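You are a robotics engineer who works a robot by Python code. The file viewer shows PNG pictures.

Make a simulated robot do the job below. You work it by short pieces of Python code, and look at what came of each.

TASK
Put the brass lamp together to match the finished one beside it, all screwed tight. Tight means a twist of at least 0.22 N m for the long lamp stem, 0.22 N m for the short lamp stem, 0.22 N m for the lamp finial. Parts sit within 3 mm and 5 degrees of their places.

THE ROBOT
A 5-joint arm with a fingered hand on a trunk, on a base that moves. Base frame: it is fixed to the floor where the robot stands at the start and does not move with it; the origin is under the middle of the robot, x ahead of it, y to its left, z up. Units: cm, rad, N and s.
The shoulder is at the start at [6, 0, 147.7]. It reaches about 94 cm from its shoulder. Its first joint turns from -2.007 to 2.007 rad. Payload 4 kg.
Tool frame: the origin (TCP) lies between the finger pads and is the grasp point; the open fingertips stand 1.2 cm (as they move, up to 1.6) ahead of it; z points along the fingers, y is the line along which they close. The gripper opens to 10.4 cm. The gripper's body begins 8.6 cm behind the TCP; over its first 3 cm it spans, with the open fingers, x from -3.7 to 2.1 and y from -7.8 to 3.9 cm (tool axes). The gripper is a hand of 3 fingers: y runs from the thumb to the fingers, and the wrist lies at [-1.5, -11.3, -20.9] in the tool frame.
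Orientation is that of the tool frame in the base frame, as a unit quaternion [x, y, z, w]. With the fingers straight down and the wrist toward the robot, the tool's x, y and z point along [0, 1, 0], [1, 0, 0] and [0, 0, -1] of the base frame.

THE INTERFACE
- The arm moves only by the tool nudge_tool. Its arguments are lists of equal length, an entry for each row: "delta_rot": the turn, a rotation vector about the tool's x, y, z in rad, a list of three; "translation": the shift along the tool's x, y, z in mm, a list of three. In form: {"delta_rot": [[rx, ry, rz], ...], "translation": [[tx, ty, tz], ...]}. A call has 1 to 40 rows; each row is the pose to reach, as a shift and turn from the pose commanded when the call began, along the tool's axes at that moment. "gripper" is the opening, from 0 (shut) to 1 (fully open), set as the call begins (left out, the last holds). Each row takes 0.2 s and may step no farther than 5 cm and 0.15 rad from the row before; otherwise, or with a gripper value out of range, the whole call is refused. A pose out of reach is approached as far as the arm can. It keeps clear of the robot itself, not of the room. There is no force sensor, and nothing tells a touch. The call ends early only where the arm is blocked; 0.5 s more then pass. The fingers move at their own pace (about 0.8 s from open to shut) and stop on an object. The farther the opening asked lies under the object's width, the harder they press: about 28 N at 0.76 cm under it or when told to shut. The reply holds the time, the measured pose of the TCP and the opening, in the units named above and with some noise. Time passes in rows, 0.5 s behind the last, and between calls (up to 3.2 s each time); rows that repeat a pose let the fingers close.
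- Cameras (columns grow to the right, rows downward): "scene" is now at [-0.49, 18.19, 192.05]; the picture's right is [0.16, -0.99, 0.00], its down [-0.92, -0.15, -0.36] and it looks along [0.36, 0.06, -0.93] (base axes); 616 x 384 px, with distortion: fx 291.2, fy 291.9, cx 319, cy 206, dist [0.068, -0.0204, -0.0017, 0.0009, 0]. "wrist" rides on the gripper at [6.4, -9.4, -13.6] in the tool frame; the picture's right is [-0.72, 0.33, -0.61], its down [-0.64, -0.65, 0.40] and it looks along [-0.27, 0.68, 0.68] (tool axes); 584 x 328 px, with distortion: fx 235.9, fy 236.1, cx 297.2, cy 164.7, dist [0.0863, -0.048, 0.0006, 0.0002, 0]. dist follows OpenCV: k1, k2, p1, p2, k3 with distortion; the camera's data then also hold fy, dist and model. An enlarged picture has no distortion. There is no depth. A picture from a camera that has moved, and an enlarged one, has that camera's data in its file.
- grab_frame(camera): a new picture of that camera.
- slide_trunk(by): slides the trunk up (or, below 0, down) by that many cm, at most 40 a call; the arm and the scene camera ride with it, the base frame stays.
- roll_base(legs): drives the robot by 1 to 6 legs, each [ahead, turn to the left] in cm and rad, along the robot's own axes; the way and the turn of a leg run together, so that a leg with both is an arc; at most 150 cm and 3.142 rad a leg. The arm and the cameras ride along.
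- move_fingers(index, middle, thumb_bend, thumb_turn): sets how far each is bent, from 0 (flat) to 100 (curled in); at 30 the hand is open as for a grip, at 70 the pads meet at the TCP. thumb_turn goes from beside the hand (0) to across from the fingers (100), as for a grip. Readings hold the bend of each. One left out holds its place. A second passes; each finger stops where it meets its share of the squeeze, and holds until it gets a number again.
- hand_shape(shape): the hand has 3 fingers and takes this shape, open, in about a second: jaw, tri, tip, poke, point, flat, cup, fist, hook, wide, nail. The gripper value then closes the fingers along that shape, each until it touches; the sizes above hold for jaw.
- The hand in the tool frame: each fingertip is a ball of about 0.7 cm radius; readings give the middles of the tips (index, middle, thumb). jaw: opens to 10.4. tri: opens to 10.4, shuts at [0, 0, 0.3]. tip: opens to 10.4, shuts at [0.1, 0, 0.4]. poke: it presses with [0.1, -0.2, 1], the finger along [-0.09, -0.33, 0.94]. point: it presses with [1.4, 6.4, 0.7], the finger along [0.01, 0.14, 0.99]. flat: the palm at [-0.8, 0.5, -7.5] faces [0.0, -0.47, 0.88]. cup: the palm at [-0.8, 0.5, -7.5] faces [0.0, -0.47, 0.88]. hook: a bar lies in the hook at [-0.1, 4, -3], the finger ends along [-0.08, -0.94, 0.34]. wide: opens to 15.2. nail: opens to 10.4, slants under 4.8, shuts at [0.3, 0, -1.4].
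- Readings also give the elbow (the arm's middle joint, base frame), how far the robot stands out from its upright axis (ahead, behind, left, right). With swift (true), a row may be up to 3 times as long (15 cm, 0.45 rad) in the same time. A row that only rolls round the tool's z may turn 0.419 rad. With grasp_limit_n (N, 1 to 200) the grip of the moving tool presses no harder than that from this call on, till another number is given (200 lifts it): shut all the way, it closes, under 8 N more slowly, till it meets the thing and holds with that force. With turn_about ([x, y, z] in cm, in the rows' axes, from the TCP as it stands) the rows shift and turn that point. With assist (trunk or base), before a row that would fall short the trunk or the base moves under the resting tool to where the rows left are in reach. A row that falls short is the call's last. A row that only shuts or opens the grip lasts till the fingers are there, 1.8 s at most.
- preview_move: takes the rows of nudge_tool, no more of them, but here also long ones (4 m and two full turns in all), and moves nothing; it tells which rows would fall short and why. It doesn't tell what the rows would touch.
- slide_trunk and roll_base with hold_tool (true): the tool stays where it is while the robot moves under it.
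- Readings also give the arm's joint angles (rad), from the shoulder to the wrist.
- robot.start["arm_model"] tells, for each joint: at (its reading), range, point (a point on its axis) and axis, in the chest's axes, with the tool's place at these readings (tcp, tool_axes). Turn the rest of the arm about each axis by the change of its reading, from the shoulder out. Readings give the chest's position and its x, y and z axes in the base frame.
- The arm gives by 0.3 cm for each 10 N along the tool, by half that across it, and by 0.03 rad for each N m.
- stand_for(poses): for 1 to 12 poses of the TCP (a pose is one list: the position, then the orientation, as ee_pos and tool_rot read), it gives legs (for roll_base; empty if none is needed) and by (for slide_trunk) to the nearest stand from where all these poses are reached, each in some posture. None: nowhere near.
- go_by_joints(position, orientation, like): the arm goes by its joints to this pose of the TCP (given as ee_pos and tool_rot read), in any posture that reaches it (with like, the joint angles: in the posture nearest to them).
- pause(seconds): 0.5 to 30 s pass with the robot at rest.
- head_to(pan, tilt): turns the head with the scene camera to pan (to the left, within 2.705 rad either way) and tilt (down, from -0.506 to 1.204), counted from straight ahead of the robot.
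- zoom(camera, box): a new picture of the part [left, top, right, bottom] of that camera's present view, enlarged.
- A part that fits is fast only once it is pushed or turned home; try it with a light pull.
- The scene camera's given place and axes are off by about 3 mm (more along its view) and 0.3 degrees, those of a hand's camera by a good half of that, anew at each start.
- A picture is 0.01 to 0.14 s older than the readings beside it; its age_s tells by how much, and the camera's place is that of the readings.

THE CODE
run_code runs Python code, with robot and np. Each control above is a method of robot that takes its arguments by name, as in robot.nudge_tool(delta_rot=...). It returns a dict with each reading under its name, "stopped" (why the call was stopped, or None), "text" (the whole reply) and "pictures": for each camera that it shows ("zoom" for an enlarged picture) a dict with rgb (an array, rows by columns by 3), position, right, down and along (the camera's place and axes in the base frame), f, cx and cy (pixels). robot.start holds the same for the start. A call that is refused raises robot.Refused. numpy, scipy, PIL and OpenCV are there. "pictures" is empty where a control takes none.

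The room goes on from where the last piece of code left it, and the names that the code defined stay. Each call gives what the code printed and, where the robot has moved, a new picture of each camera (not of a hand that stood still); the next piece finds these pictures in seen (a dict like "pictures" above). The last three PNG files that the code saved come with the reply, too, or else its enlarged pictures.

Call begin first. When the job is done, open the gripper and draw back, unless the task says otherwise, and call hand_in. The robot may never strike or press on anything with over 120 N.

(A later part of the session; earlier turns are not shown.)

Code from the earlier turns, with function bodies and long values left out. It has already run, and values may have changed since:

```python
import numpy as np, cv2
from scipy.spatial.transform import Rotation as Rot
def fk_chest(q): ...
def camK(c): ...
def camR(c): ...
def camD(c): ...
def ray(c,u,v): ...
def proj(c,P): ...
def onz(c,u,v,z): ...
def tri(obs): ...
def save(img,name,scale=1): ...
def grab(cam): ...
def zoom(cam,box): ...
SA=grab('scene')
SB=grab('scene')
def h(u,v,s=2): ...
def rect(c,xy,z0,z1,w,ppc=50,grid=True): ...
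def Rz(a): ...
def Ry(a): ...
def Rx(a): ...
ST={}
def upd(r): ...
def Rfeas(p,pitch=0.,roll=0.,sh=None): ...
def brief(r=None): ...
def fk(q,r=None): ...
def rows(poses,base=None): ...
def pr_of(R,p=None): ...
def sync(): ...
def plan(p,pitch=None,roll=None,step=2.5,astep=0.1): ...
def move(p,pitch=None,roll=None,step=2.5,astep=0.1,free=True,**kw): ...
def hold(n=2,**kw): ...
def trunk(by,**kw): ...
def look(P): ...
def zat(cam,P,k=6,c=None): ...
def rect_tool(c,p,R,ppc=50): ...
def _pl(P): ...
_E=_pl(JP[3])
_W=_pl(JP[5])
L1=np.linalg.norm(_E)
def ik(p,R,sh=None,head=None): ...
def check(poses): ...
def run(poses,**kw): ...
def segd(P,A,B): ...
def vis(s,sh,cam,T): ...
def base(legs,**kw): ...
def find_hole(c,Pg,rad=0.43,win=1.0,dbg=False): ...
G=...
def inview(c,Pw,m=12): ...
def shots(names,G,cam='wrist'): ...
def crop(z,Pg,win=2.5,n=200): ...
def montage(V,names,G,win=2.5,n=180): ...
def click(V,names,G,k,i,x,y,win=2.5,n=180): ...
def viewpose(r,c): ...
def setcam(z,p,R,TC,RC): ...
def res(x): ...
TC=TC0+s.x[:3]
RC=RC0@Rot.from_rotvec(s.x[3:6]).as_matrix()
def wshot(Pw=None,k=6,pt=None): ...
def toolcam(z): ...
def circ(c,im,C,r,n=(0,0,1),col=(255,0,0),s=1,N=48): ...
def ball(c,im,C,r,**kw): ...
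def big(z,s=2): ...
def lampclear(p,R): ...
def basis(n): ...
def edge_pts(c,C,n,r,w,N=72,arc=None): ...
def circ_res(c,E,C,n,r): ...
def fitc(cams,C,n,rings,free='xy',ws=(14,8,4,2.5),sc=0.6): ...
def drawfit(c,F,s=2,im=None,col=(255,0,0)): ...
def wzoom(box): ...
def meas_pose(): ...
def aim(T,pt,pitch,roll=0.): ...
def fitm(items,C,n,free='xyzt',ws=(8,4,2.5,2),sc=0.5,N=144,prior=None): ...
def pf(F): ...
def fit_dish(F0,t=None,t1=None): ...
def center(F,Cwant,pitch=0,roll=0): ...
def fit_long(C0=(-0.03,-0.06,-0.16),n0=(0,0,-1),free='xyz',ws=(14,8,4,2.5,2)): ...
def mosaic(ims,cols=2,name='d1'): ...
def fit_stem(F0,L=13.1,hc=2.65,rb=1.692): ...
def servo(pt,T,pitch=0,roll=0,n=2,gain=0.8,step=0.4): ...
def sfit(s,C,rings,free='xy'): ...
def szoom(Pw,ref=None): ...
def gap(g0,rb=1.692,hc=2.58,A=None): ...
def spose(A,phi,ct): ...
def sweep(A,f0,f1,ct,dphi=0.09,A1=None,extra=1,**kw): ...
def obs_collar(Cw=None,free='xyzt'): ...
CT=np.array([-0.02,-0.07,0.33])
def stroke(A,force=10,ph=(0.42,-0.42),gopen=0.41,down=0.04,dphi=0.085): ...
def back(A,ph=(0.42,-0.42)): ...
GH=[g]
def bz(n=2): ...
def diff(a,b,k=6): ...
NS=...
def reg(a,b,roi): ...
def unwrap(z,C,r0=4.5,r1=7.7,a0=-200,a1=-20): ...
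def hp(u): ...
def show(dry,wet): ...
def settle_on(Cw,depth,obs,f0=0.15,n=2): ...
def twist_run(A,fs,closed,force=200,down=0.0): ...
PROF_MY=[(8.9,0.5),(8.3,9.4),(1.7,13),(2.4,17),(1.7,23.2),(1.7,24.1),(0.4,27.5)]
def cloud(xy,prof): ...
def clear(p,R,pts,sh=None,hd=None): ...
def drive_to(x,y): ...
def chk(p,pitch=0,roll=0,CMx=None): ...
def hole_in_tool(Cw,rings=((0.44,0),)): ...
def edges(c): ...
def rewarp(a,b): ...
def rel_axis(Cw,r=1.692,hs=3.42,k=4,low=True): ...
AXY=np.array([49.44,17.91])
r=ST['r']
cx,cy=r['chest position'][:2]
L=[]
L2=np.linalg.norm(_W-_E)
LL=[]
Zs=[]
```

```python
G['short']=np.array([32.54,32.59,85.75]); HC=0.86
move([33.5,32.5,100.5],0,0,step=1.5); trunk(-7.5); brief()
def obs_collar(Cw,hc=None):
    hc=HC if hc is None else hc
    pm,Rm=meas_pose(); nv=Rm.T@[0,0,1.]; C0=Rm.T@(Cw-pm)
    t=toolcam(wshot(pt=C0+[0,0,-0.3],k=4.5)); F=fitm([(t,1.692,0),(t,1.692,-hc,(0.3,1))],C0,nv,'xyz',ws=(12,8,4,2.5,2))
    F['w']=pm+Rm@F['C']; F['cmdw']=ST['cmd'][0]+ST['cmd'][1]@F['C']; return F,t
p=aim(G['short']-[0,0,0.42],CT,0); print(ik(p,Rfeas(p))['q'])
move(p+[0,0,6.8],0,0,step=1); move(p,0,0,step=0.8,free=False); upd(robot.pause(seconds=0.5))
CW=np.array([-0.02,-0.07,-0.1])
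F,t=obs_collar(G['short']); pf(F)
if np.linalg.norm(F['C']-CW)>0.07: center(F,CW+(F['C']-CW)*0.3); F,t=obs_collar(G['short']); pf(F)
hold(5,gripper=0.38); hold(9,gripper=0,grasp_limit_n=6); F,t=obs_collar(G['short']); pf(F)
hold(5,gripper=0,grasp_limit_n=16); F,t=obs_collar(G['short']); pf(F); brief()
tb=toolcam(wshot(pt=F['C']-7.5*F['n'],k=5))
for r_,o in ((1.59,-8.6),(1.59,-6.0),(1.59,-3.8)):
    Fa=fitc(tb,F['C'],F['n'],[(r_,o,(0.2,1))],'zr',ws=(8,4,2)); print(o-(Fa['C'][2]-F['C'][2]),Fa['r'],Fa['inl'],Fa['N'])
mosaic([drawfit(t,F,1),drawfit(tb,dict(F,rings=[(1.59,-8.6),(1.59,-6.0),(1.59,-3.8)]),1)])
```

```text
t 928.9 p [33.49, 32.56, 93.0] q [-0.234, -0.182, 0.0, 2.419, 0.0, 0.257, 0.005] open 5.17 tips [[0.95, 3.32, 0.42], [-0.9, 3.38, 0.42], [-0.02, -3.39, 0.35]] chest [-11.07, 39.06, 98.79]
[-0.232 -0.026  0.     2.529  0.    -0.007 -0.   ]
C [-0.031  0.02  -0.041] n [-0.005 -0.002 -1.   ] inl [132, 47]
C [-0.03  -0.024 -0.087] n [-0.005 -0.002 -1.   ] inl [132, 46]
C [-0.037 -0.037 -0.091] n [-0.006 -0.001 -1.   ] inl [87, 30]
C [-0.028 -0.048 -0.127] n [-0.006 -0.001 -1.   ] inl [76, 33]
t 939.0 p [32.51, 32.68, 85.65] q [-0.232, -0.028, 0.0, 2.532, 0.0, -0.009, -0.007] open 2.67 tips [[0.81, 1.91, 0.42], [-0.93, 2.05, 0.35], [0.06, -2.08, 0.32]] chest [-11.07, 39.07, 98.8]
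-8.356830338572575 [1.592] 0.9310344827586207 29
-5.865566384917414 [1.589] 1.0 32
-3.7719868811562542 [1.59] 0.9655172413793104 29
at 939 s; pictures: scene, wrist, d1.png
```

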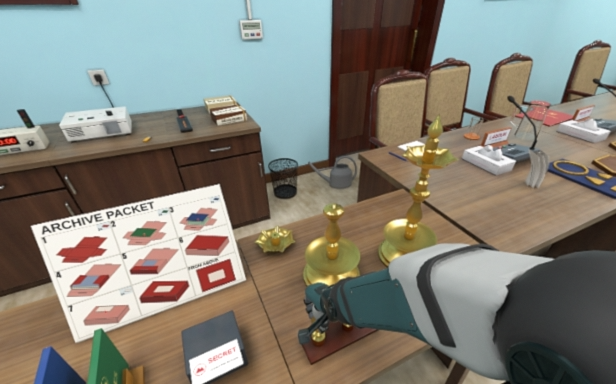

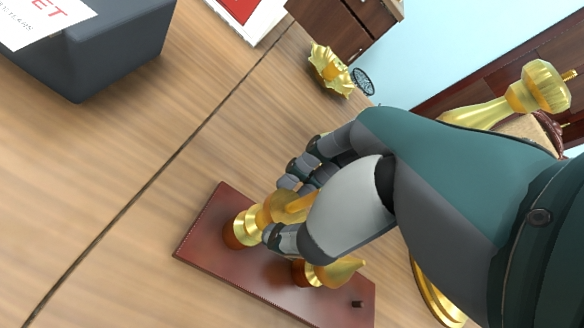

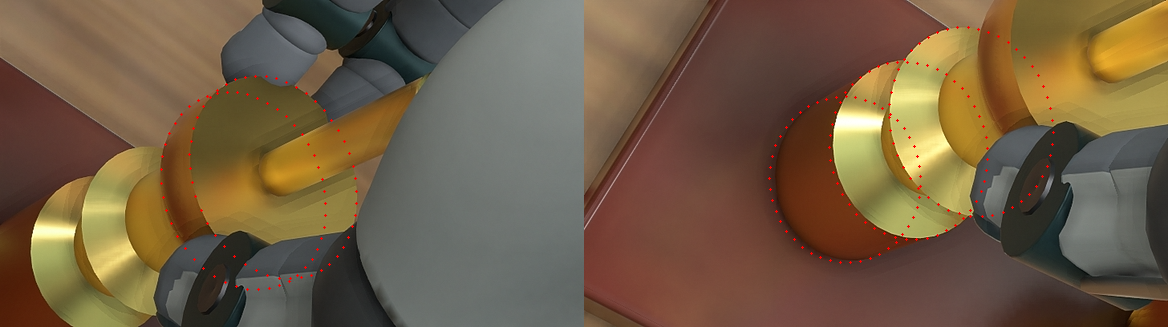

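```python
def fit_short(F0):
    t=toolcam(wshot(pt=F0['C']+[0,0,-0.3],k=4.5)); tb=toolcam(wshot(pt=F0['C']-F0['n']*8.0,k=4))
    F=fitm([(t,1.692,0),(t,1.692,-0.86,(0.3,1)),(tb,1.59,-3.78,(0.2,1)),(tb,1.59,-5.88,(0.2,1)),(tb,1.59,-8.38,(0.3,1))],F0['C'],F0['n'],ws=(10,6,4,2.5,2)); F['b']=F['C']-8.53*F['n']
    return F,t,tb
p=ST['cmd'][0].copy()
move(p+[0,0,1.5],0,0,step=0.3,free=False); move(p+[0,0,3.5],0,0,step=0.5,free=False); upd(robot.pause(seconds=0.5)); F,t,tb=fit_short(F); pf(F)
for q in ([38,29.5,104],[42,25,114],[49.44,17.91,113.4]): move(q,0,0,step=1.2,free=False)
upd(robot.pause(seconds=1)); F,t,tb=fit_short(F); pf(F); pm,Rm=meas_pose(); TIP=np.array([*AXY,103.42]); print('axis',Rm@F['n'],'foot-stud',pm+Rm@F['b']-TIP)
look([49,18,104]); c=grab('scene'); SCAM=dict(c); u,v=proj(c,TIP+[0,0,1]); SBOX=[u-51.3,v-32,u+51.3,v+32]; s=szoom(0)
im=drawfit(tb,F,1); circ(tb,im,Rm.T@(TIP-pm),0.27,Rm.T@[0,0,1.],col=(0,0,255))
mosaic([im,s])
```

```text
C [-0.022 -0.045 -0.102] n [-0.006 -0.002 -1.   ] inl [75, 23, 57, 63, 58]
C [ 0.027 -0.045 -0.077] n [-0.016  0.002 -1.   ] inl [77, 26, 58, 62, 58]
axis [ 0.001 -0.01   1.   ] foot-stud [-0.008  0.148  1.388]
at 952 s; pictures: scene, wrist, d1.png
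```

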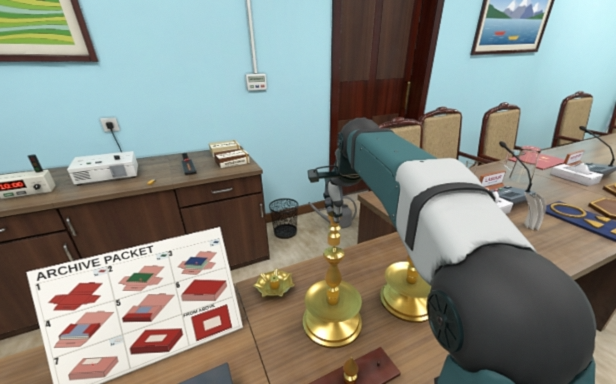

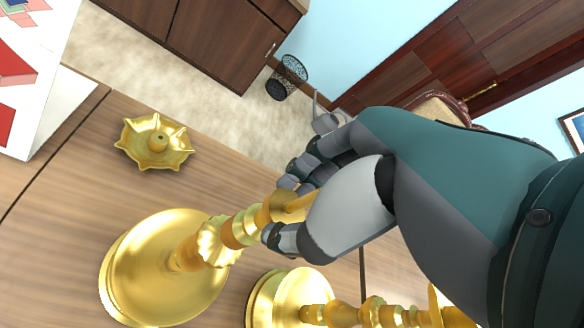

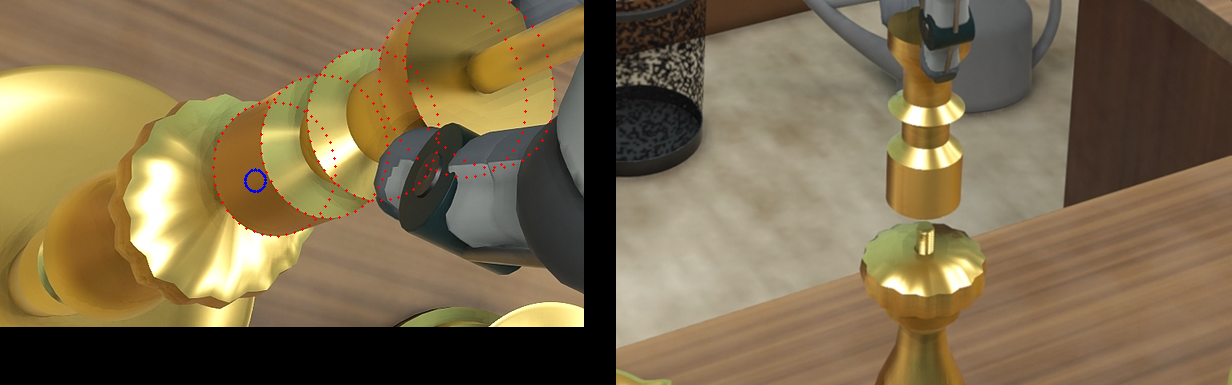

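```python
g0=onz(s,309,226,103.42); Ft=fitm([(s,0.27,0,(-1,0.2))],g0,[0,0,1],'xy',ws=(2,1.5)); print(g0,Ft['C'],Ft['inl'])
STIP=g0.copy()
SR=[(1.59,0.15,(0.1,1)),(1.59,2.65,(0.1,1)),(1.59,4.75,(0.1,1))]
def foot_scene(zf,free='xy'):
    s=szoom(0); F=fitm([(s,)+g for g in SR],[STIP[0],STIP[1],zf],[0,0,1],free,ws=(5,3,2,1.5)); return F,s
pm,Rm=meas_pose(); zf=(pm+Rm@F['b'])[2]; Fs,s=foot_scene(zf); print('scene foot-stud',Fs['C']-STIP,Fs['inl'])
im=drawfit(s,Fs,3); circ(s,im,STIP,0.27,s=3,col=(0,0,255),N=24)
print(servo(F['b'],TIP+[0,0,0.35],n=2))
F,t,tb=fit_short(F); pm,Rm=meas_pose(); b=pm+Rm@F['b']; print('reading foot-stud',b-TIP); Fs,s=foot_scene(b[2]); print('scene foot-stud',Fs['C']-STIP,Fs['inl'])
mosaic([im[250:850,700:1150],drawfit(s,Fs,3)[250:850,700:1150]])
```

```text
[ 48.551  18.44  103.42 ] [ 48.63   18.397 103.42 ] [71]
scene foot-stud [0.061 0.093 1.388] [67, 67, 67]
[-0.074  0.036  0.038]
reading foot-stud [-0.076  0.03   0.384]
scene foot-stud [ 0.001 -0.106  0.384] [64, 64, 67]
at 955 s; pictures: scene, wrist, d1.png
```

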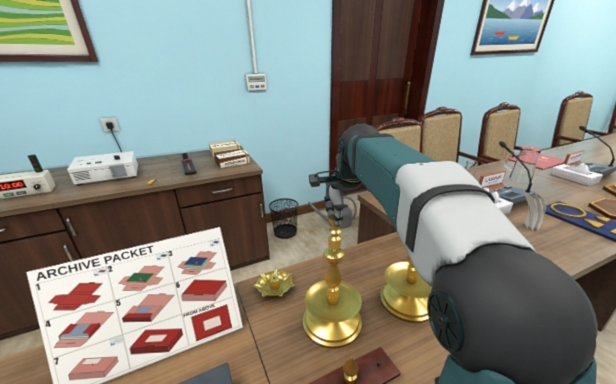

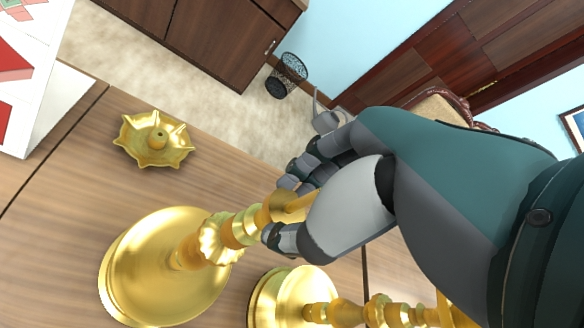

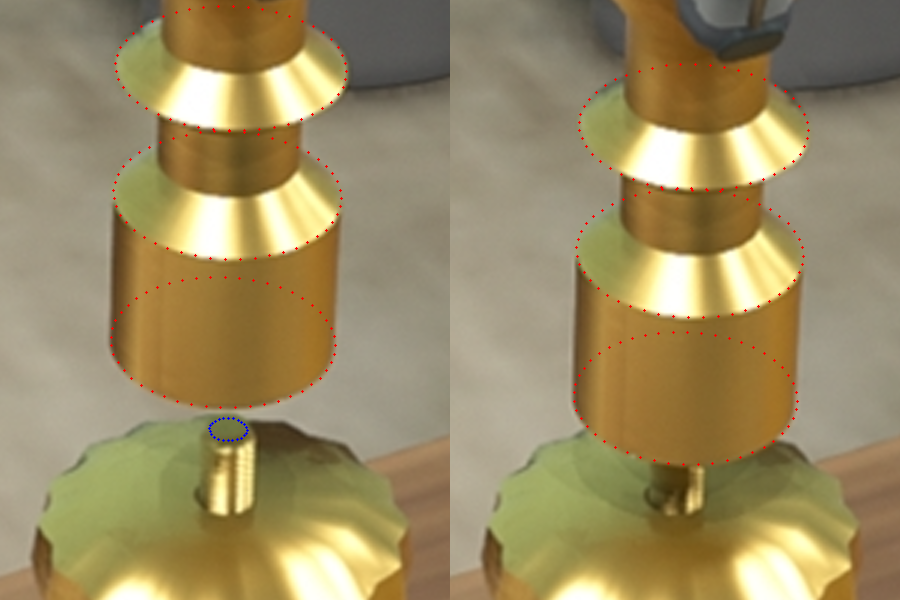

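```python
STIP=np.array([48.61,18.41,103.42])
def gap2(g0):
    s=szoom(0); F=fitm([(s,)+g for g in SR[1:]],[STIP[0],STIP[1],102.22+g0],[0,0,1],'yz',ws=(5,3,2,1.5)); return F['C'][2]-102.22,F['C'][1]-STIP[1],F['inl'],s
move(ST['cmd'][0]+[0.06,0.06,0],0,0,free=False); upd(robot.pause(seconds=0.5))
g=1.58; p=ST['cmd'][0].copy(); g00=None
for dz in (0,0.2,0.4,0.6,0.8,1.0,1.15,1.3):
    move(p-[0,0,dz],0,0,step=0.2,free=False); upd(robot.pause(seconds=0.5))
    g,dy,inl,s=gap2(g-0.1); F,t,tb=fit_short(F); pm,Rm=meas_pose(); g00=g00 or g
    print(dz,'gap %.2f dy %.2f'%(g,dy),inl,'C',F['C'],'n',F['n'],'meas-cmd',pm-ST['cmd'][0],'foot',pm+Rm@F['b']-TIP)
    if g>g00-dz+0.2: print('resist'); break
mosaic([big(s,3)[300:850,700:1150],tb])
```

```text
0 gap 1.57 dy -0.10 [64, 67] C [ 0.012 -0.042 -0.076] n [-0.009  0.    -1.   ] meas-cmd [ 0.047  0.085 -0.126] foot [ 0.    -0.036  0.336]
0.2 gap 1.39 dy -0.06 [65, 67] C [ 0.014 -0.045 -0.081] n [-0.008  0.    -1.   ] meas-cmd [ 0.108  0.048 -0.101] foot [ 0.065 -0.079  0.166]
0.4 gap 1.25 dy 0.02 [65, 67] C [ 0.009 -0.043 -0.063] n [-0.024  0.007 -1.   ] meas-cmd [ 0.143  0.163 -0.161] foot [ 0.09   0.183 -0.11 ]
0.6 gap 1.06 dy 0.02 [65, 67] C [ 0.011 -0.046 -0.063] n [-0.02   0.007 -1.   ] meas-cmd [ 0.179  0.191 -0.092] foot [ 0.106  0.177 -0.242]
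0.8 gap 0.77 dy 0.01 [63, 67] C [ 0.011 -0.046 -0.062] n [-0.017  0.007 -1.   ] meas-cmd [ 0.143  0.133 -0.109] foot [ 0.067  0.107 -0.46 ]
1.0 gap 0.46 dy -0.00 [63, 67] C [ 0.025 -0.113 -0.049] n [-0.003 -0.006 -1.   ] meas-cmd [ 0.04   0.205 -0.207] foot [-0.033  0.057 -0.773]
1.15 gap 0.46 dy -0.00 [62, 67] C [ 0.025 -0.108 -0.075] n [-0.003 -0.006 -1.   ] meas-cmd [ 0.025  0.22  -0.048] foot [-0.043  0.068 -0.737]
1.3 gap 0.45 dy -0.04 [63, 67] C [ 0.04  -0.103 -0.101] n [-0.004 -0.006 -1.   ] meas-cmd [0.019 0.21  0.094] foot [-0.041  0.071 -0.72 ]
at 966 s; pictures: scene, wrist, d1.png
```

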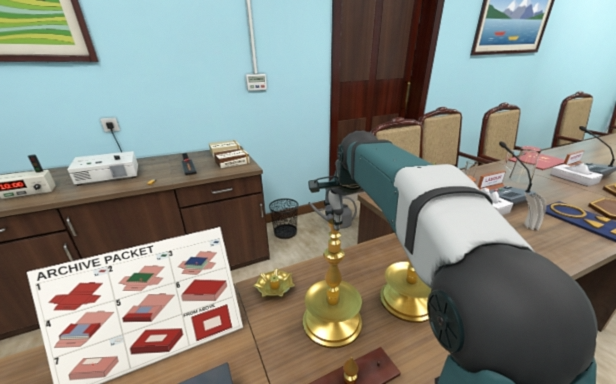

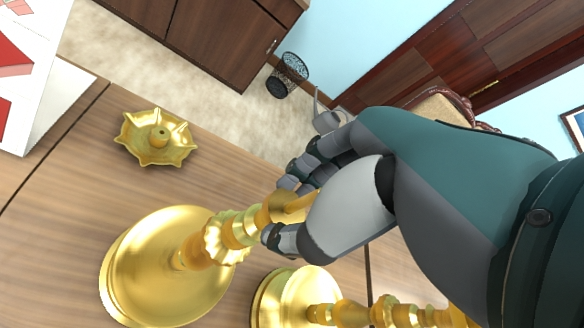

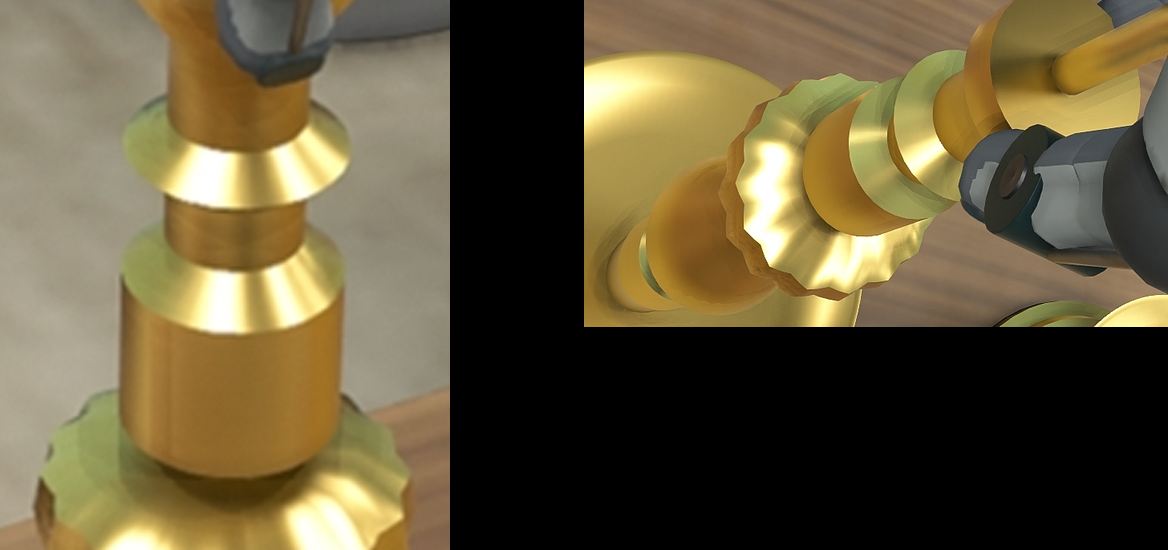

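```python
move(ST['cmd'][0]+[0,0,0.15],0,0,free=False)
CTs=F['C']-0.42*F['n']; p,R=ST['cmd']; A=p+R@CTs; y0=np.arctan2(A[1]-ST['sh'][1],A[0]-ST['sh'][0]); ph0=np.arctan2(R[1,1],R[0,1])-y0
hold(3,grasp_limit_n=10,gripper=0); sweep(A,ph0,-0.38,CTs,dphi=0.05); print(ST['r']['opening'],gap2(0.46)[:2])
hold(6,gripper=0.38); upd(robot.pause(seconds=0.5)); print(ST['r']['opening'],gap2(0.46)[:2])
CWld=np.array([*AXY,111.25]); Fc,t=obs_collar(CWld); print(Fc['w'],Fc['cmdw']); CWld=Fc['w']
A=Fc['cmdw']-[0,0,0.41]; hold(3,gripper=0.42); f=-0.38; EE={}
for f1 in (0.38,-0.38,0.38,-0.38,0.38):
    sweep(A,f,f1,CT,extra=3); f=f1; Fc,t=obs_collar(CWld); EE.setdefault(f,[]).append(Fc['cmdw']); print(f,'tool',Fc['C'],'world',Fc['w'],'cmd',Fc['cmdw'],Fc['inl'])
mosaic([drawfit(t,Fc,1)],1)
```

```text
2.44 (np.float64(0.4438227714135934), np.float64(-0.0358803069917073))
3.99 (np.float64(0.4540693098100945), np.float64(0.002285103224345164))
[ 49.401  18.004 111.162] [ 49.408  17.815 111.231]
0.38 tool [-0.112 -0.14  -0.126] world [ 49.378  18.001 111.151] cmd [ 49.336  17.858 111.284] [104, 15]
-0.38 tool [ 0.167 -0.127 -0.124] world [ 49.393  17.951 111.134] cmd [ 49.406  17.9   111.308] [131, 18]
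0.38 tool [-0.144 -0.168 -0.152] world [ 49.382  17.934 111.166] cmd [ 49.308  17.834 111.318] [101, 12]
-0.38 tool [ 0.068 -0.093 -0.139] world [ 49.422  17.919 111.167] cmd [ 49.367  17.803 111.298] [104, 25]
0.38 tool [-0.149 -0.094 -0.15 ] world [ 49.393  17.977 111.17 ] cmd [ 49.382  17.833 111.318] [96, 16]
at 985 s; pictures: scene, wrist, d1.png
```

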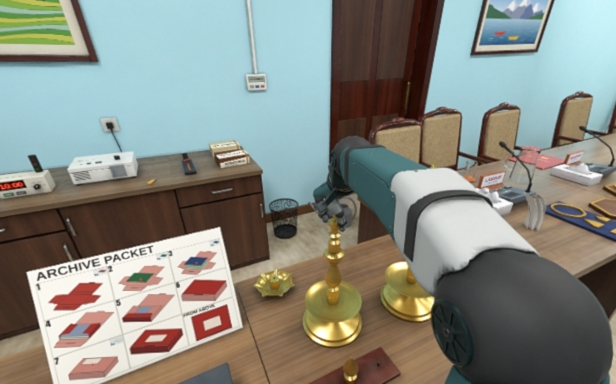

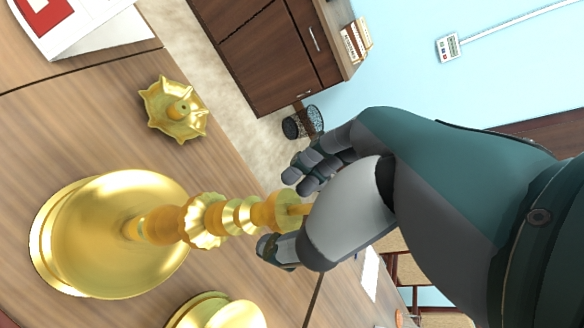

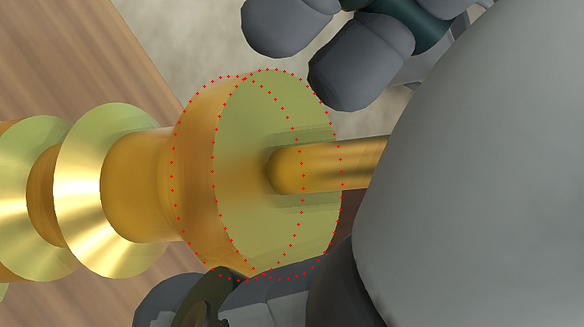

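```python
def run_down(n,obs,gapf,depth,ph=0.38,force=10,minopen=2.2,gopen=0.42):
    global A,CWld,g,NS
    for i in range(n):
        hold(4,gripper=0,grasp_limit_n=force); o=ST['r']['opening']
        if o<minopen: hold(3,gripper=gopen); print('bad grip',o); return False
        sweep(A,ph,-ph,CT,A1=A-[0,0,0.015],dphi=0.08); o2=ST['r']['opening']; hold(3,gripper=gopen); NS+=1
        g1,dy,inl,s=gapf(g); F1,t=obs(CWld)
        A[2]+=g1-g; g=g1; GH.append(g); sweep(A,-ph,ph,CT,dphi=0.1,extra=3); ST['phi']=ph; F2,t2=obs(CWld)
        CWld=0.6*CWld+0.2*(F1['w']+F2['w']); A=0.7*A+0.3*((F1['cmdw']+F2['cmdw'])/2-[0,0,depth])
        if i%4==3 or o2<minopen: print(NS,o,o2,'gap %.3f dy %.2f'%(g,dy),CWld,A)
        if o2<minopen or abs(dy)>0.25: print('check'); return False
        if len(GH)>3 and GH[-3]-GH[-1]<0.009: print('stalled'); return True
A=np.array([49.365,17.845,111.30-0.41]); g=0.454; GH=[g]; NS=0
print(run_down(20,obs_collar,gap2,0.41)); print(np.array(GH))
mosaic([big(szoom(0),2)[100:650,400:850]],1)
```

```text
4 2.6 2.62 gap 0.397 dy 0.00 [ 49.427  17.942 111.126] [ 49.372  17.84  110.823]
8 2.79 2.79 gap 0.342 dy 0.00 [ 49.41   17.95  111.075] [ 49.36   17.827 110.768]
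12 2.84 2.74 gap 0.285 dy 0.00 [ 49.412  17.929 111.041] [ 49.362  17.823 110.734]
16 2.55 2.65 gap 0.226 dy -0.00 [ 49.437  17.922 110.964] [ 49.34   17.833 110.667]
20 2.75 2.74 gap 0.172 dy -0.00 [ 49.43   17.927 110.884] [ 49.353  17.797 110.593]
None
[0.454 0.438 0.424 0.412 0.397 0.382 0.371 0.355 0.342 0.33  0.315 0.3   0.285 0.27  0.259 0.244 0.226 0.213 0.201 0.183 0.172]
at 1146 s; pictures: scene, wrist, d1.png
```

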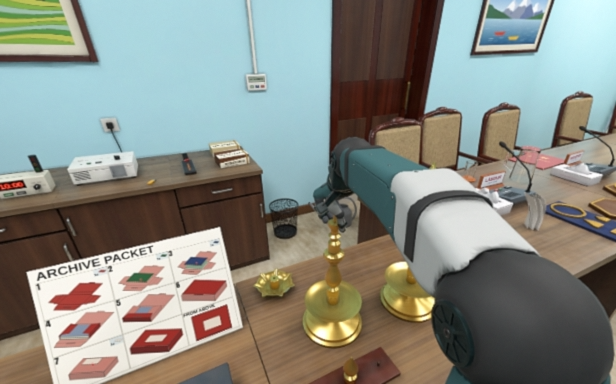

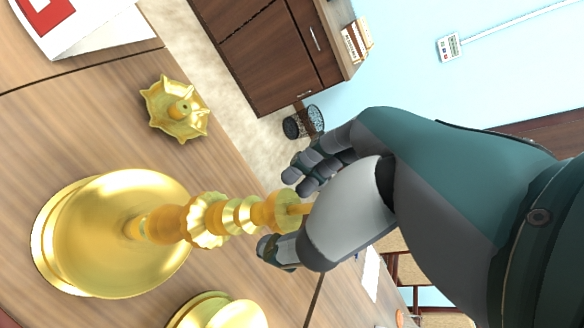

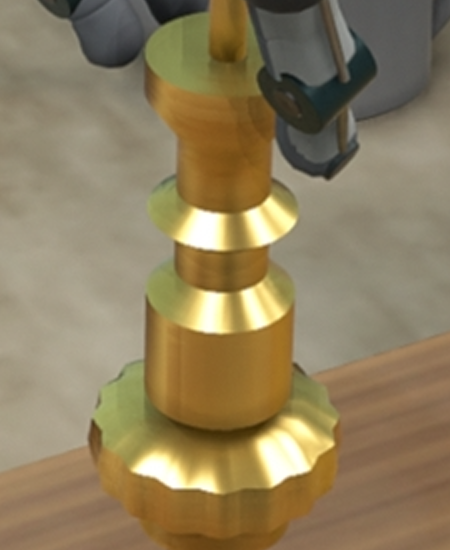

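```python
print(run_down(20,obs_collar,gap2,0.41,force=9)); print(np.array(GH[20:]),NS)
mosaic([big(szoom(0),2)[100:650,400:850]],1)
```

```text
24 2.92 2.84 gap 0.113 dy -0.00 [ 49.406  17.937 110.844] [ 49.349  17.783 110.531]
28 2.69 2.58 gap 0.055 dy -0.01 [ 49.414  17.932 110.78 ] [ 49.323  17.77  110.461]
32 2.84 2.77 gap -0.002 dy -0.01 [ 49.413  17.941 110.731] [ 49.34   17.775 110.397]
36 2.85 2.69 gap -0.046 dy -0.01 [ 49.398  17.933 110.677] [ 49.336  17.764 110.364]
stalled
True
[ 0.172  0.159  0.14   0.127  0.113  0.1    0.084  0.07   0.055  0.043  0.026  0.011 -0.002 -0.018 -0.031 -0.044 -0.046 -0.048] 37
at 1282 s; pictures: scene, wrist, d1.png
```

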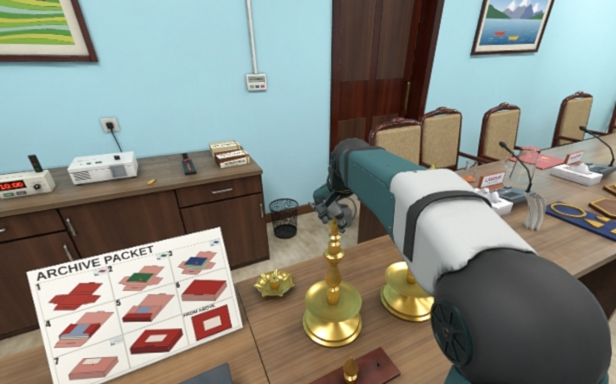

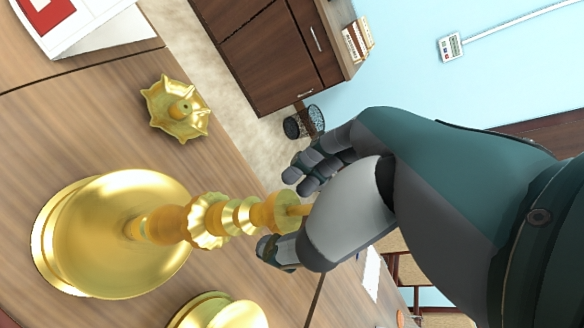

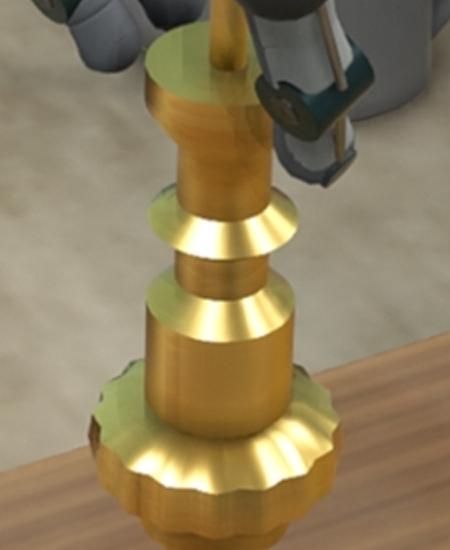

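```python
def twist_run(A,fs,closed,force=200,down=0.0,gapf=None):
    out=[]; sweep(A,ST['phi'],fs[0]+0.08,CT,extra=1); sweep(A,fs[0]+0.08,fs[0],CT,extra=2); ST['phi']=fs[0]
    if closed:
        hold(4,gripper=0,grasp_limit_n=10); hold(4,gripper=0,grasp_limit_n=force)
    Ad=A-[0,0,down]; f=fs[0]
    for f1 in fs:
        sweep(Ad,f,f1,CT,dphi=0.025,extra=3); f=f1; ST['phi']=f; pm,Rm=meas_pose()
        e=Rot.from_matrix(Rm@ST['cmd'][1].T).as_rotvec(); tp=np.array(ST['r']['fingertips'])
        out.append(dict(f=f,e=e,q=np.array(ST['r']['joint angles']),dp=pm-ST['cmd'][0],op=ST['r']['opening'],tips=tp))
        if closed:
            gg,dy=gapf(g)[:2]; out[-1]['lean']=(gg-g,dy)
            if out[-1]['op']<out[0]['op']-0.35 or abs(tp[2,0])>0.4 or abs(dy)>0.25 or abs(gg-g)>0.2: print('stop early',tp.tolist(),gg,dy); break
    return out
def show(dry,wet):
    print('rz',np.array([b['e'][2]-a['e'][2] for a,b in zip(dry,wet)]).round(4)*1000,'q7',np.array([b['q'][6]-a['q'][6] for a,b in zip(dry,wet)])*1000)
    print('  open',[b['op'] for b in wet],'thumb x',[float(b['tips'][2,0]) for b in wet]); print('  lean',np.array([b['lean'] for b in wet]).T.round(2).tolist())
def recal(A,obs,depth,f0=0.12):
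    LL=[]
    for f1 in (f0+0.08,f0,0,-f0):
        sweep(A,ST['phi'],f1,CT,extra=3); ST['phi']=f1
        if f1<=f0: Fc,t=obs(CWld); LL.append(Fc['cmdw'])
    return np.mean(LL,0)-[0,0,depth]
A=recal(A,obs_collar,0.40); print(A); A=(A+recal(A,obs_collar,0.40))/2; print(A)
fs=[0.13,0.09,0.05,0.01,-0.03,-0.07,-0.11]
dry=twist_run(A,fs,False); wet=twist_run(A,fs,True,force=24,gapf=gap2); hold(4,gripper=0.44); show(dry,wet)
print(gap2(g)[:2],obs_collar(CWld)[0]['w']); save(np.zeros((8,8,3)),'n')
```

```text
[ 49.329  17.743 110.375]
[ 49.344  17.764 110.381]
rz [-0.   3.8  3.7  4.1  5.3  9.  11. ] q7 [  2.  -4.  -5.  -4.  -5.  -7. -12.]
  open [2.32, 2.24, 2.25, 2.18, 2.18, 2.18, 2.18] thumb x [-0.12, -0.17, -0.18, -0.18, -0.12, -0.12, -0.12]
  lean [[-0.02, -0.02, -0.03, -0.03, -0.03, -0.04, -0.04], [-0.02, -0.04, -0.07, -0.06, -0.07, -0.08, -0.07]]
(np.float64(-0.0533909295608197), np.float64(-0.024180781822764175)) [ 49.418  17.836 110.686]
at 1315 s; pictures: scene, wrist, n.png
```

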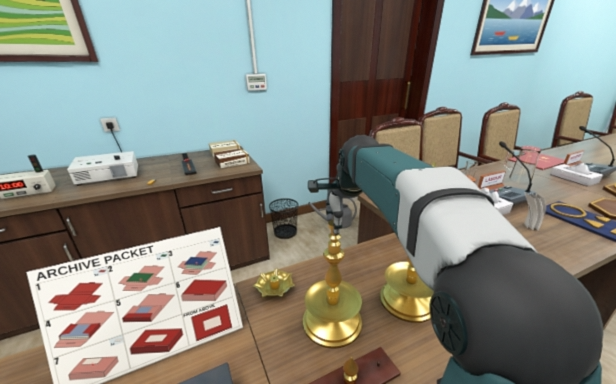

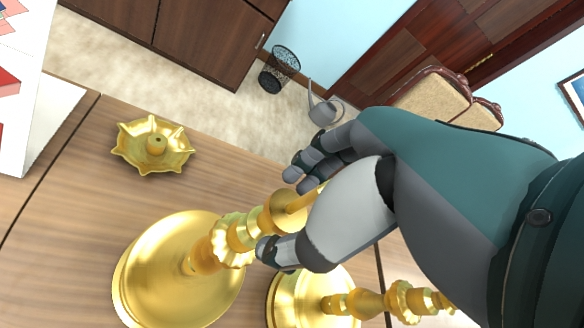

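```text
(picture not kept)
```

```python
for k in range(2):
    A=(A+recal(A,obs_collar,0.40))/2
    dry=twist_run(A,fs,False); wet=twist_run(A,fs,True,force=25,gapf=gap2); hold(4,gripper=0.44); show(dry,wet)
    print(A,gap2(g)[:2],obs_collar(CWld)[0]['w'])
save(np.zeros((8,8,3)),'n')
```

```text
rz [-0.8  0.4  6.9  4.4  8.4 12.9  7.9] q7 [  0.   0.  -5.  -3.  -8. -13.  -9.]
  open [2.26, 2.2, 2.2, 2.15, 2.21, 2.21, 2.21] thumb x [0.04, 0.04, -0.09, -0.23, -0.32, -0.2, -0.2]
  lean [[-0.02, -0.02, -0.03, -0.03, -0.04, -0.03, -0.03], [-0.02, -0.01, -0.06, -0.06, -0.07, -0.04, -0.04]]
[ 49.347  17.74  110.395] (np.float64(-0.05103273233702055), np.float64(-0.015967371617488624)) [ 49.465  17.893 110.655]
rz [ 2.  -2.9  5.2  8.2  6.3  8.4  6.4] q7 [  0.   4.  -3.  -7.  -7. -11.  -5.]
  open [2.3, 2.28, 2.25, 2.2, 2.22, 2.23, 2.23] thumb x [0.0, 0.0, 0.0, -0.06, 0.01, 0.01, 0.18]
  lean [[-0.03, -0.03, -0.04, -0.03, -0.03, -0.04, -0.04], [-0.03, -0.05, -0.07, -0.04, -0.05, -0.08, -0.04]]
[ 49.364  17.723 110.405] (np.float64(-0.05459242227115624), np.float64(-0.021754531407371047)) [ 49.442  17.933 110.692]
at 1374 s; pictures: scene, wrist, n.png
```

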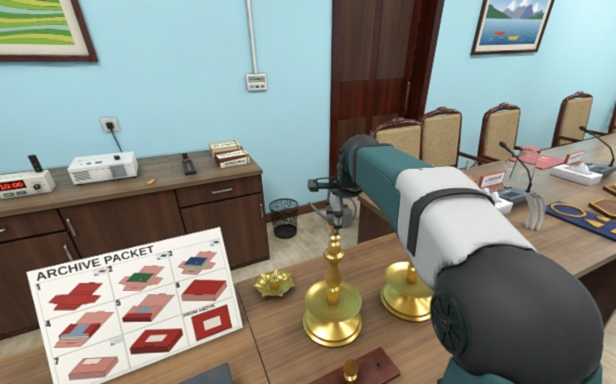

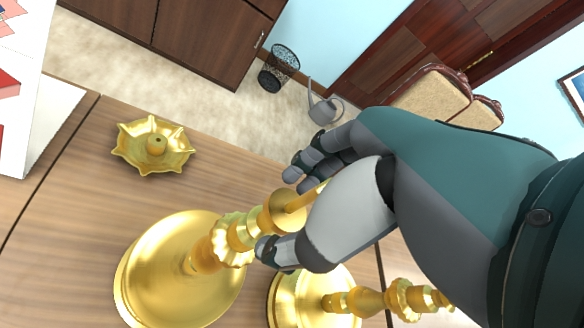

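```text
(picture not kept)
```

```python
def slide_test(A,force,step=0.12,maxd=1.3):
    A0=A+[0,0,0.14]; sweep(A0+[0,0,0.3],ST['phi'],0,CT,extra=2); ST['phi']=0; sweep(A0,0,0,CT,extra=3)
    hold(5,gripper=0,grasp_limit_n=min(force,10)); hold(4,gripper=0,grasp_limit_n=force); out=[]; d=0
    while d<=maxd:
        sweep(A0-[0,0,d],0,0,CT,extra=3); Fc,t=obs_collar(CWld); pm,Rm=meas_pose(); gg,dy=gap2(g)[:2]
        out.append((d,-Fc['C'][2],(pm-ST['cmd'][0])[2],ST['r']['opening'],gg-g,dy)); d+=step
        if out[-1][1]-out[0][1]>0.3 or abs(dy)>0.2: break
    back_=out[-1][0]-(out[-1][1]-out[0][1]); sweep(A0-[0,0,out[-1][0]-back_],0,0,CT,extra=2); hold(4,gripper=0.44); sweep(A,0,0,CT)
    print(force); print(np.array(out).T.round(2))
slide_test(A,6); slide_test(A,14); save(np.zeros((8,8,3)),'n')
```

```text
6
[[ 0.    0.12  0.24  0.36  0.48  0.6   0.72]
 [-0.12 -0.07 -0.02 -0.   -0.    0.12  0.26]
 [-0.12 -0.01  0.11  0.22  0.32  0.33  0.27]
 [ 2.83  2.83  2.85  2.85  2.86  2.86  2.88]
 [-0.03 -0.03 -0.04 -0.03 -0.03 -0.03 -0.02]
 [-0.03 -0.02 -0.05 -0.02 -0.02 -0.02 -0.02]]
14
[[ 0.    0.12  0.24  0.36  0.48  0.6   0.72  0.84  0.96  1.08  1.2 ]
 [-0.1  -0.11 -0.07 -0.07 -0.02 -0.02 -0.01 -0.03  0.    0.05  0.15]
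 [-0.07  0.02  0.14  0.24  0.34  0.41  0.54  0.63  0.74  0.89  0.88]
 [ 2.76  2.76  2.78  2.78  2.78  2.78  2.78  2.77  2.79  2.84  2.85]
 [-0.04 -0.04 -0.04 -0.04 -0.04 -0.04 -0.04 -0.04 -0.03 -0.04 -0.03]
 [-0.07 -0.07 -0.07 -0.07 -0.07 -0.06 -0.06 -0.07 -0.03 -0.06 -0.05]]
at 1406 s; pictures: scene, wrist, n.png
```

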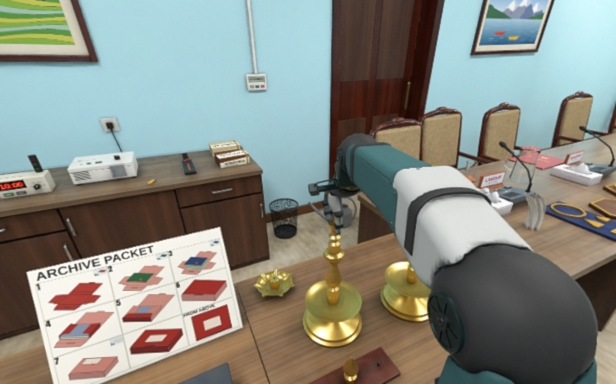

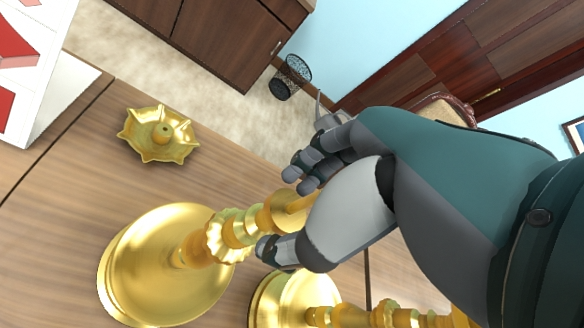

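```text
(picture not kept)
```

```python
A=(A+recal(A,obs_collar,0.40))/2; print(A)
fl=[0.28,0.2,0.12,0.04,-0.04,-0.12,-0.2,-0.28]
dry=twist_run(A,fl,False)
for fo in (5,9,15):
    wet=twist_run(A,fl,True,force=fo,gapf=gap2); hold(4,gripper=0.44); print(fo); show(dry,wet)
print(gap2(g)[:2],obs_collar(CWld)[0]['w']); save(np.zeros((8,8,3)),'n')
```

```text
[ 49.375  17.704 110.409]
stop early [[0.93, 1.86, 0.3], [-0.85, 2.11, 0.43], [-0.14, -2.18, 0.26]] -0.0829997537573206 -0.030318608362829735
5
rz [ 2.4 -0.6 -0.3  3.1  4.   2.8  0.5  6.7] q7 [-2.  2.  2. -1.  0. -1.  4. -7.]
  open [2.85, 2.89, 2.64, 2.56, 2.58, 2.58, 2.57, 2.46] thumb x [0.04, 0.02, -0.01, 0.1, -0.02, -0.02, -0.02, -0.14]
  lean [[-0.04, -0.03, -0.03, -0.05, -0.05, -0.04, -0.03, -0.04], [-0.04, -0.04, -0.03, -0.09, -0.08, -0.06, -0.04, -0.03]]
9
rz [-0.1  0.3  4.6  3.7 11.1  1.7  2.7  5.7] q7 [-2.  2. -3. -3. -5.  2.  4. -2.]
  open [2.48, 2.48, 2.48, 2.42, 2.5, 2.53, 2.45, 2.53] thumb x [-0.07, -0.12, -0.12, 0.3, 0.12, -0.11, -0.11, 0.37]
  lean [[-0.03, -0.02, -0.03, -0.05, -0.05, -0.05, -0.05, -0.07], [-0.02, 0.02, 0.01, -0.11, -0.1, -0.08, -0.08, -0.15]]
stop early [[0.93, 1.66, 0.39], [-0.88, 2.1, 0.34], [0.47, -2.03, 0.27]] -0.10147758361794956 -0.10068251964647246
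15
rz [0.  4.6 8.4 8.1] q7 [ 3.  4. -2. -1.]
  open [2.56, 2.56, 2.56, 2.6] thumb x [0.06, -0.17, -0.22, 0.47]
  lean [[-0.04, -0.03, -0.03, -0.05], [-0.04, -0.01, -0.01, -0.1]]
(np.float64(-0.06505580074278328), np.float64(-0.03546179989102072)) [ 49.357  17.943 110.738]
at 1475 s; pictures: scene, wrist, n.png
```

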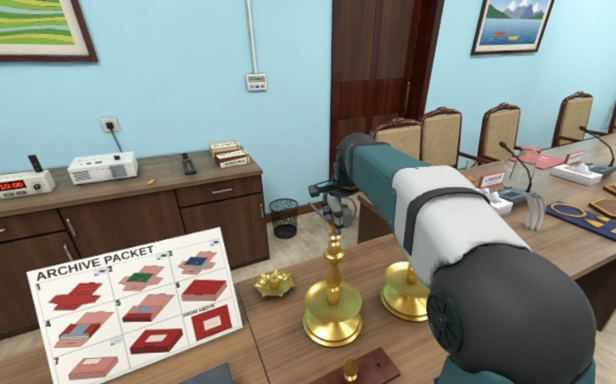

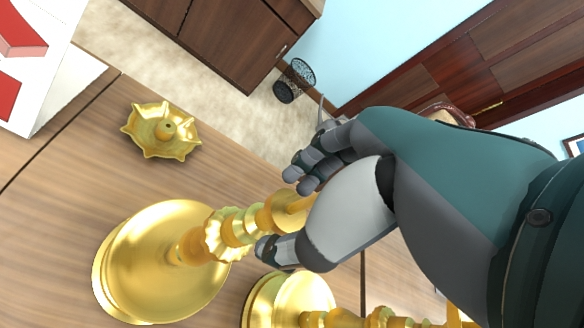

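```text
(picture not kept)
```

```python
hold(3,gripper=0.55); sweep(A,ST['phi'],0,CT); p,R=ST['cmd']; run([(p+[0,0,d],R) for d in (1,2,3,4,5,6,7,8,8)]); upd(robot.pause(seconds=0.5))
LL=[]
for q,pi in (([49.4,17.9,118.5],0),([51,17,120],-0.4),([47,17,120],-0.1)):
    move(q,pi,0,step=1.2); upd(robot.pause(seconds=0.5)); z=wshot([49.4,17.9,112],k=4); pm,Rm=meas_pose(); z=setcam(z,pm,Rm,TC,RC)
    F=fitm([(z,1.692,0)],[49.4,17.92,110.7],[0,0,1],'xy'); F3=fitm([(z,0.27,0)],[49.4,17.92,115.95],[0,0,1],'xy'); print(F['C'],F3['C'],F3['inl']); LL.append(F['C'])
AXY=np.mean(LL,0)[:2]; print(AXY)
PROF_MY=[(8.9,0.5),(8.3,9.4),(1.7,13),(2.4,17),(1.7,23.2),(2.7,24.7),(2.7,25.8),(1.6,28.9),(1.6,31),(1.7,34.8),(0.4,37.5),(0.4,40.1)]; CM=cloud(AXY,PROF_MY)
for q in ([52,27,120],[60,29.5,110],[67,29.5,96],[71.66,28,86],[71.66,27.1,82.5],[71.66,27.1,78.9]): chk(q)
save(np.zeros((8,8,3)),'n')
```

```text
[ 49.516  17.934 110.7  ] [ 49.481  17.934 115.95 ] [66]
Traceback (most recent call last):
  File "code85", line 5, in <module>
    move(q,pi,0,step=1.2); upd(robot.pause(seconds=0.5)); z=wshot([49.4,17.9,112],k=4); pm,Rm=meas_pose(); z=setcam(z,pm,Rm,TC,RC)
    ~~~~^^^^^^^^^^^^^^^^^
RuntimeError: row 2 unreachable [ 50.595  17.192 119.62 ] None
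at 1481 s; pictures: scene, wrist, 2371_zoom.png
```

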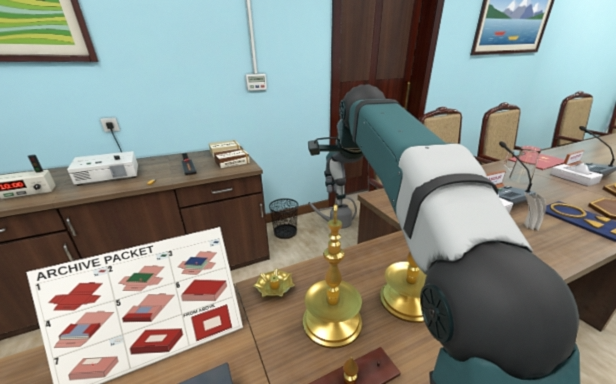

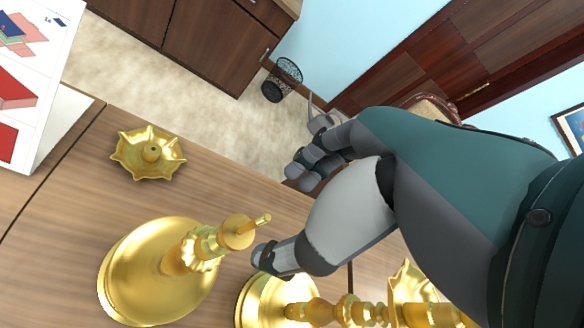

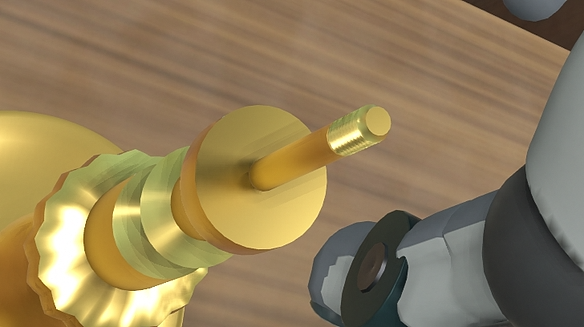

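```python
for q,pi in (([47,18,119.5],-0.25),([46.5,17,120],0),([48.5,19,119],0.1)):
    move(q,pi,0,step=1.2); upd(robot.pause(seconds=0.5)); z=wshot([49.4,17.9,112],k=4); pm,Rm=meas_pose(); z=setcam(z,pm,Rm,TC,RC)
    F=fitm([(z,1.692,0)],[49.4,17.92,110.7],[0,0,1],'xy'); F3=fitm([(z,0.27,0)],[49.4,17.92,115.95],[0,0,1],'xy'); print(F['C'],F['inl'],F3['C'],F3['inl']); LL.append(F['C'])
AXY=np.mean(LL,0)[:2]; print(AXY)
PROF_MY=[(8.9,0.5),(8.3,9.4),(1.7,13),(2.4,17),(1.7,23.2),(2.7,24.7),(2.7,25.8),(1.6,28.9),(1.6,31),(1.7,34.8),(0.4,37.5),(0.4,40.1)]; CM=cloud(AXY,PROF_MY)
for q in ([51,27,119],[58,29.5,110],[66,29.5,96],[71.66,28,86],[71.66,27.1,82.5],[71.66,27.1,78.9]): chk(q)
print('card',tri([(SA,263,205),(SB,227,243)]),tri([(SA,259,141),(SB,227,159)]))
save(np.zeros((8,8,3)),'n')
```

```text
[ 49.502  17.878 110.7  ] [133] [ 49.462  17.894 115.95 ] [69]
[ 49.471  17.972 110.7  ] [132] [ 49.455  17.997 115.95 ] [78]
[ 49.505  17.95  110.7  ] [132] [ 49.459  17.953 115.95 ] [67]
[49.499 17.933]
[ 51.  27. 119.] fin 27.7 mine [41.4 23.2 11.5 20.4 22.3  9.2  9.5]
[ 58.   29.5 110. ] fin 27.5 mine [35.6 14.6  7.8 13.3 18.1  9.9 13.9]
[66.  29.5 96. ] fin 27.2 mine [26.5  7.2  7.8 10.9 16.6 12.6 18.2]
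[71.66 28.   86.  ] fin 26.1 mine [19.2  5.1  8.8 13.  17.3 11.2 18.9]
[71.66 27.1  82.5 ] fin 25.9 mine [18.4  4.1  7.4 12.7 15.  10.7 17.4]
[71.66 27.1  78.9 ] fin 26.5 mine [17.9  3.3  7.3 11.4 13.  10.4 16.8]
card (array([61.645, 42.854, 73.788]), [0.039, 0.039]) (array([ 74.886,  40.778, 102.381]), [0.152, 0.152])
at 1486 s; pictures: scene, wrist, n.png
```

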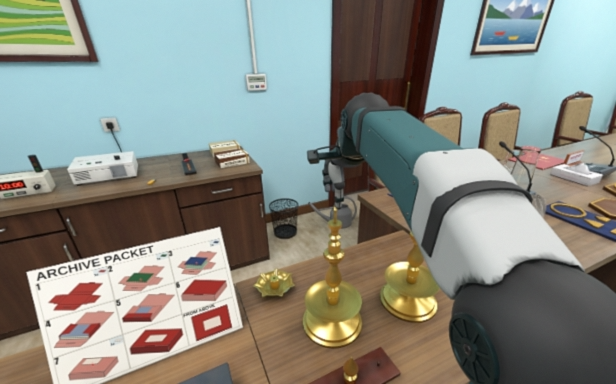

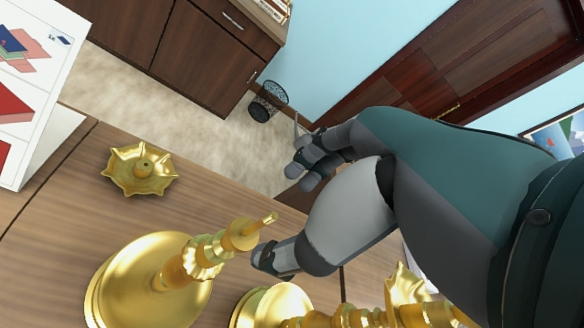

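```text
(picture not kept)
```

```python
hold(3,gripper=0.5)
move([50,27,119.5],0,0,step=1.5)
for q in ([58,29,110],[66,28.7,96],[71.5,27.6,86],[71.66,27.1,82.8]): move(q,0,0,step=1.5,free=False)
upd(robot.pause(seconds=0.5)); z=wshot(G['bowl']); F=fitc(z,G['bowl'],[0,0,1],[(0.44,0),(1.404,0)],'xyr'); print(F['C'],F['r'],F['inl'])
Fz=fitm([(z,0.44,0),(z,1.404,0)],F['C'],[0,0,1],'xyz'); pf(Fz)
zw=wshot(G['bowl']-[0,0,1.7],k=2); s=zat('scene',[60,24,95],3.5)
mosaic([drawfit(z,F,1),zw,s]); GB=F['C']
```

```text
[71.525 27.076 79.939] [0.441 1.401] 0.9640287769784173
C [71.539 27.063 79.912] n [0. 0. 1.] inl [144, 121]
at 1497 s; pictures: scene, wrist, d1.png
```

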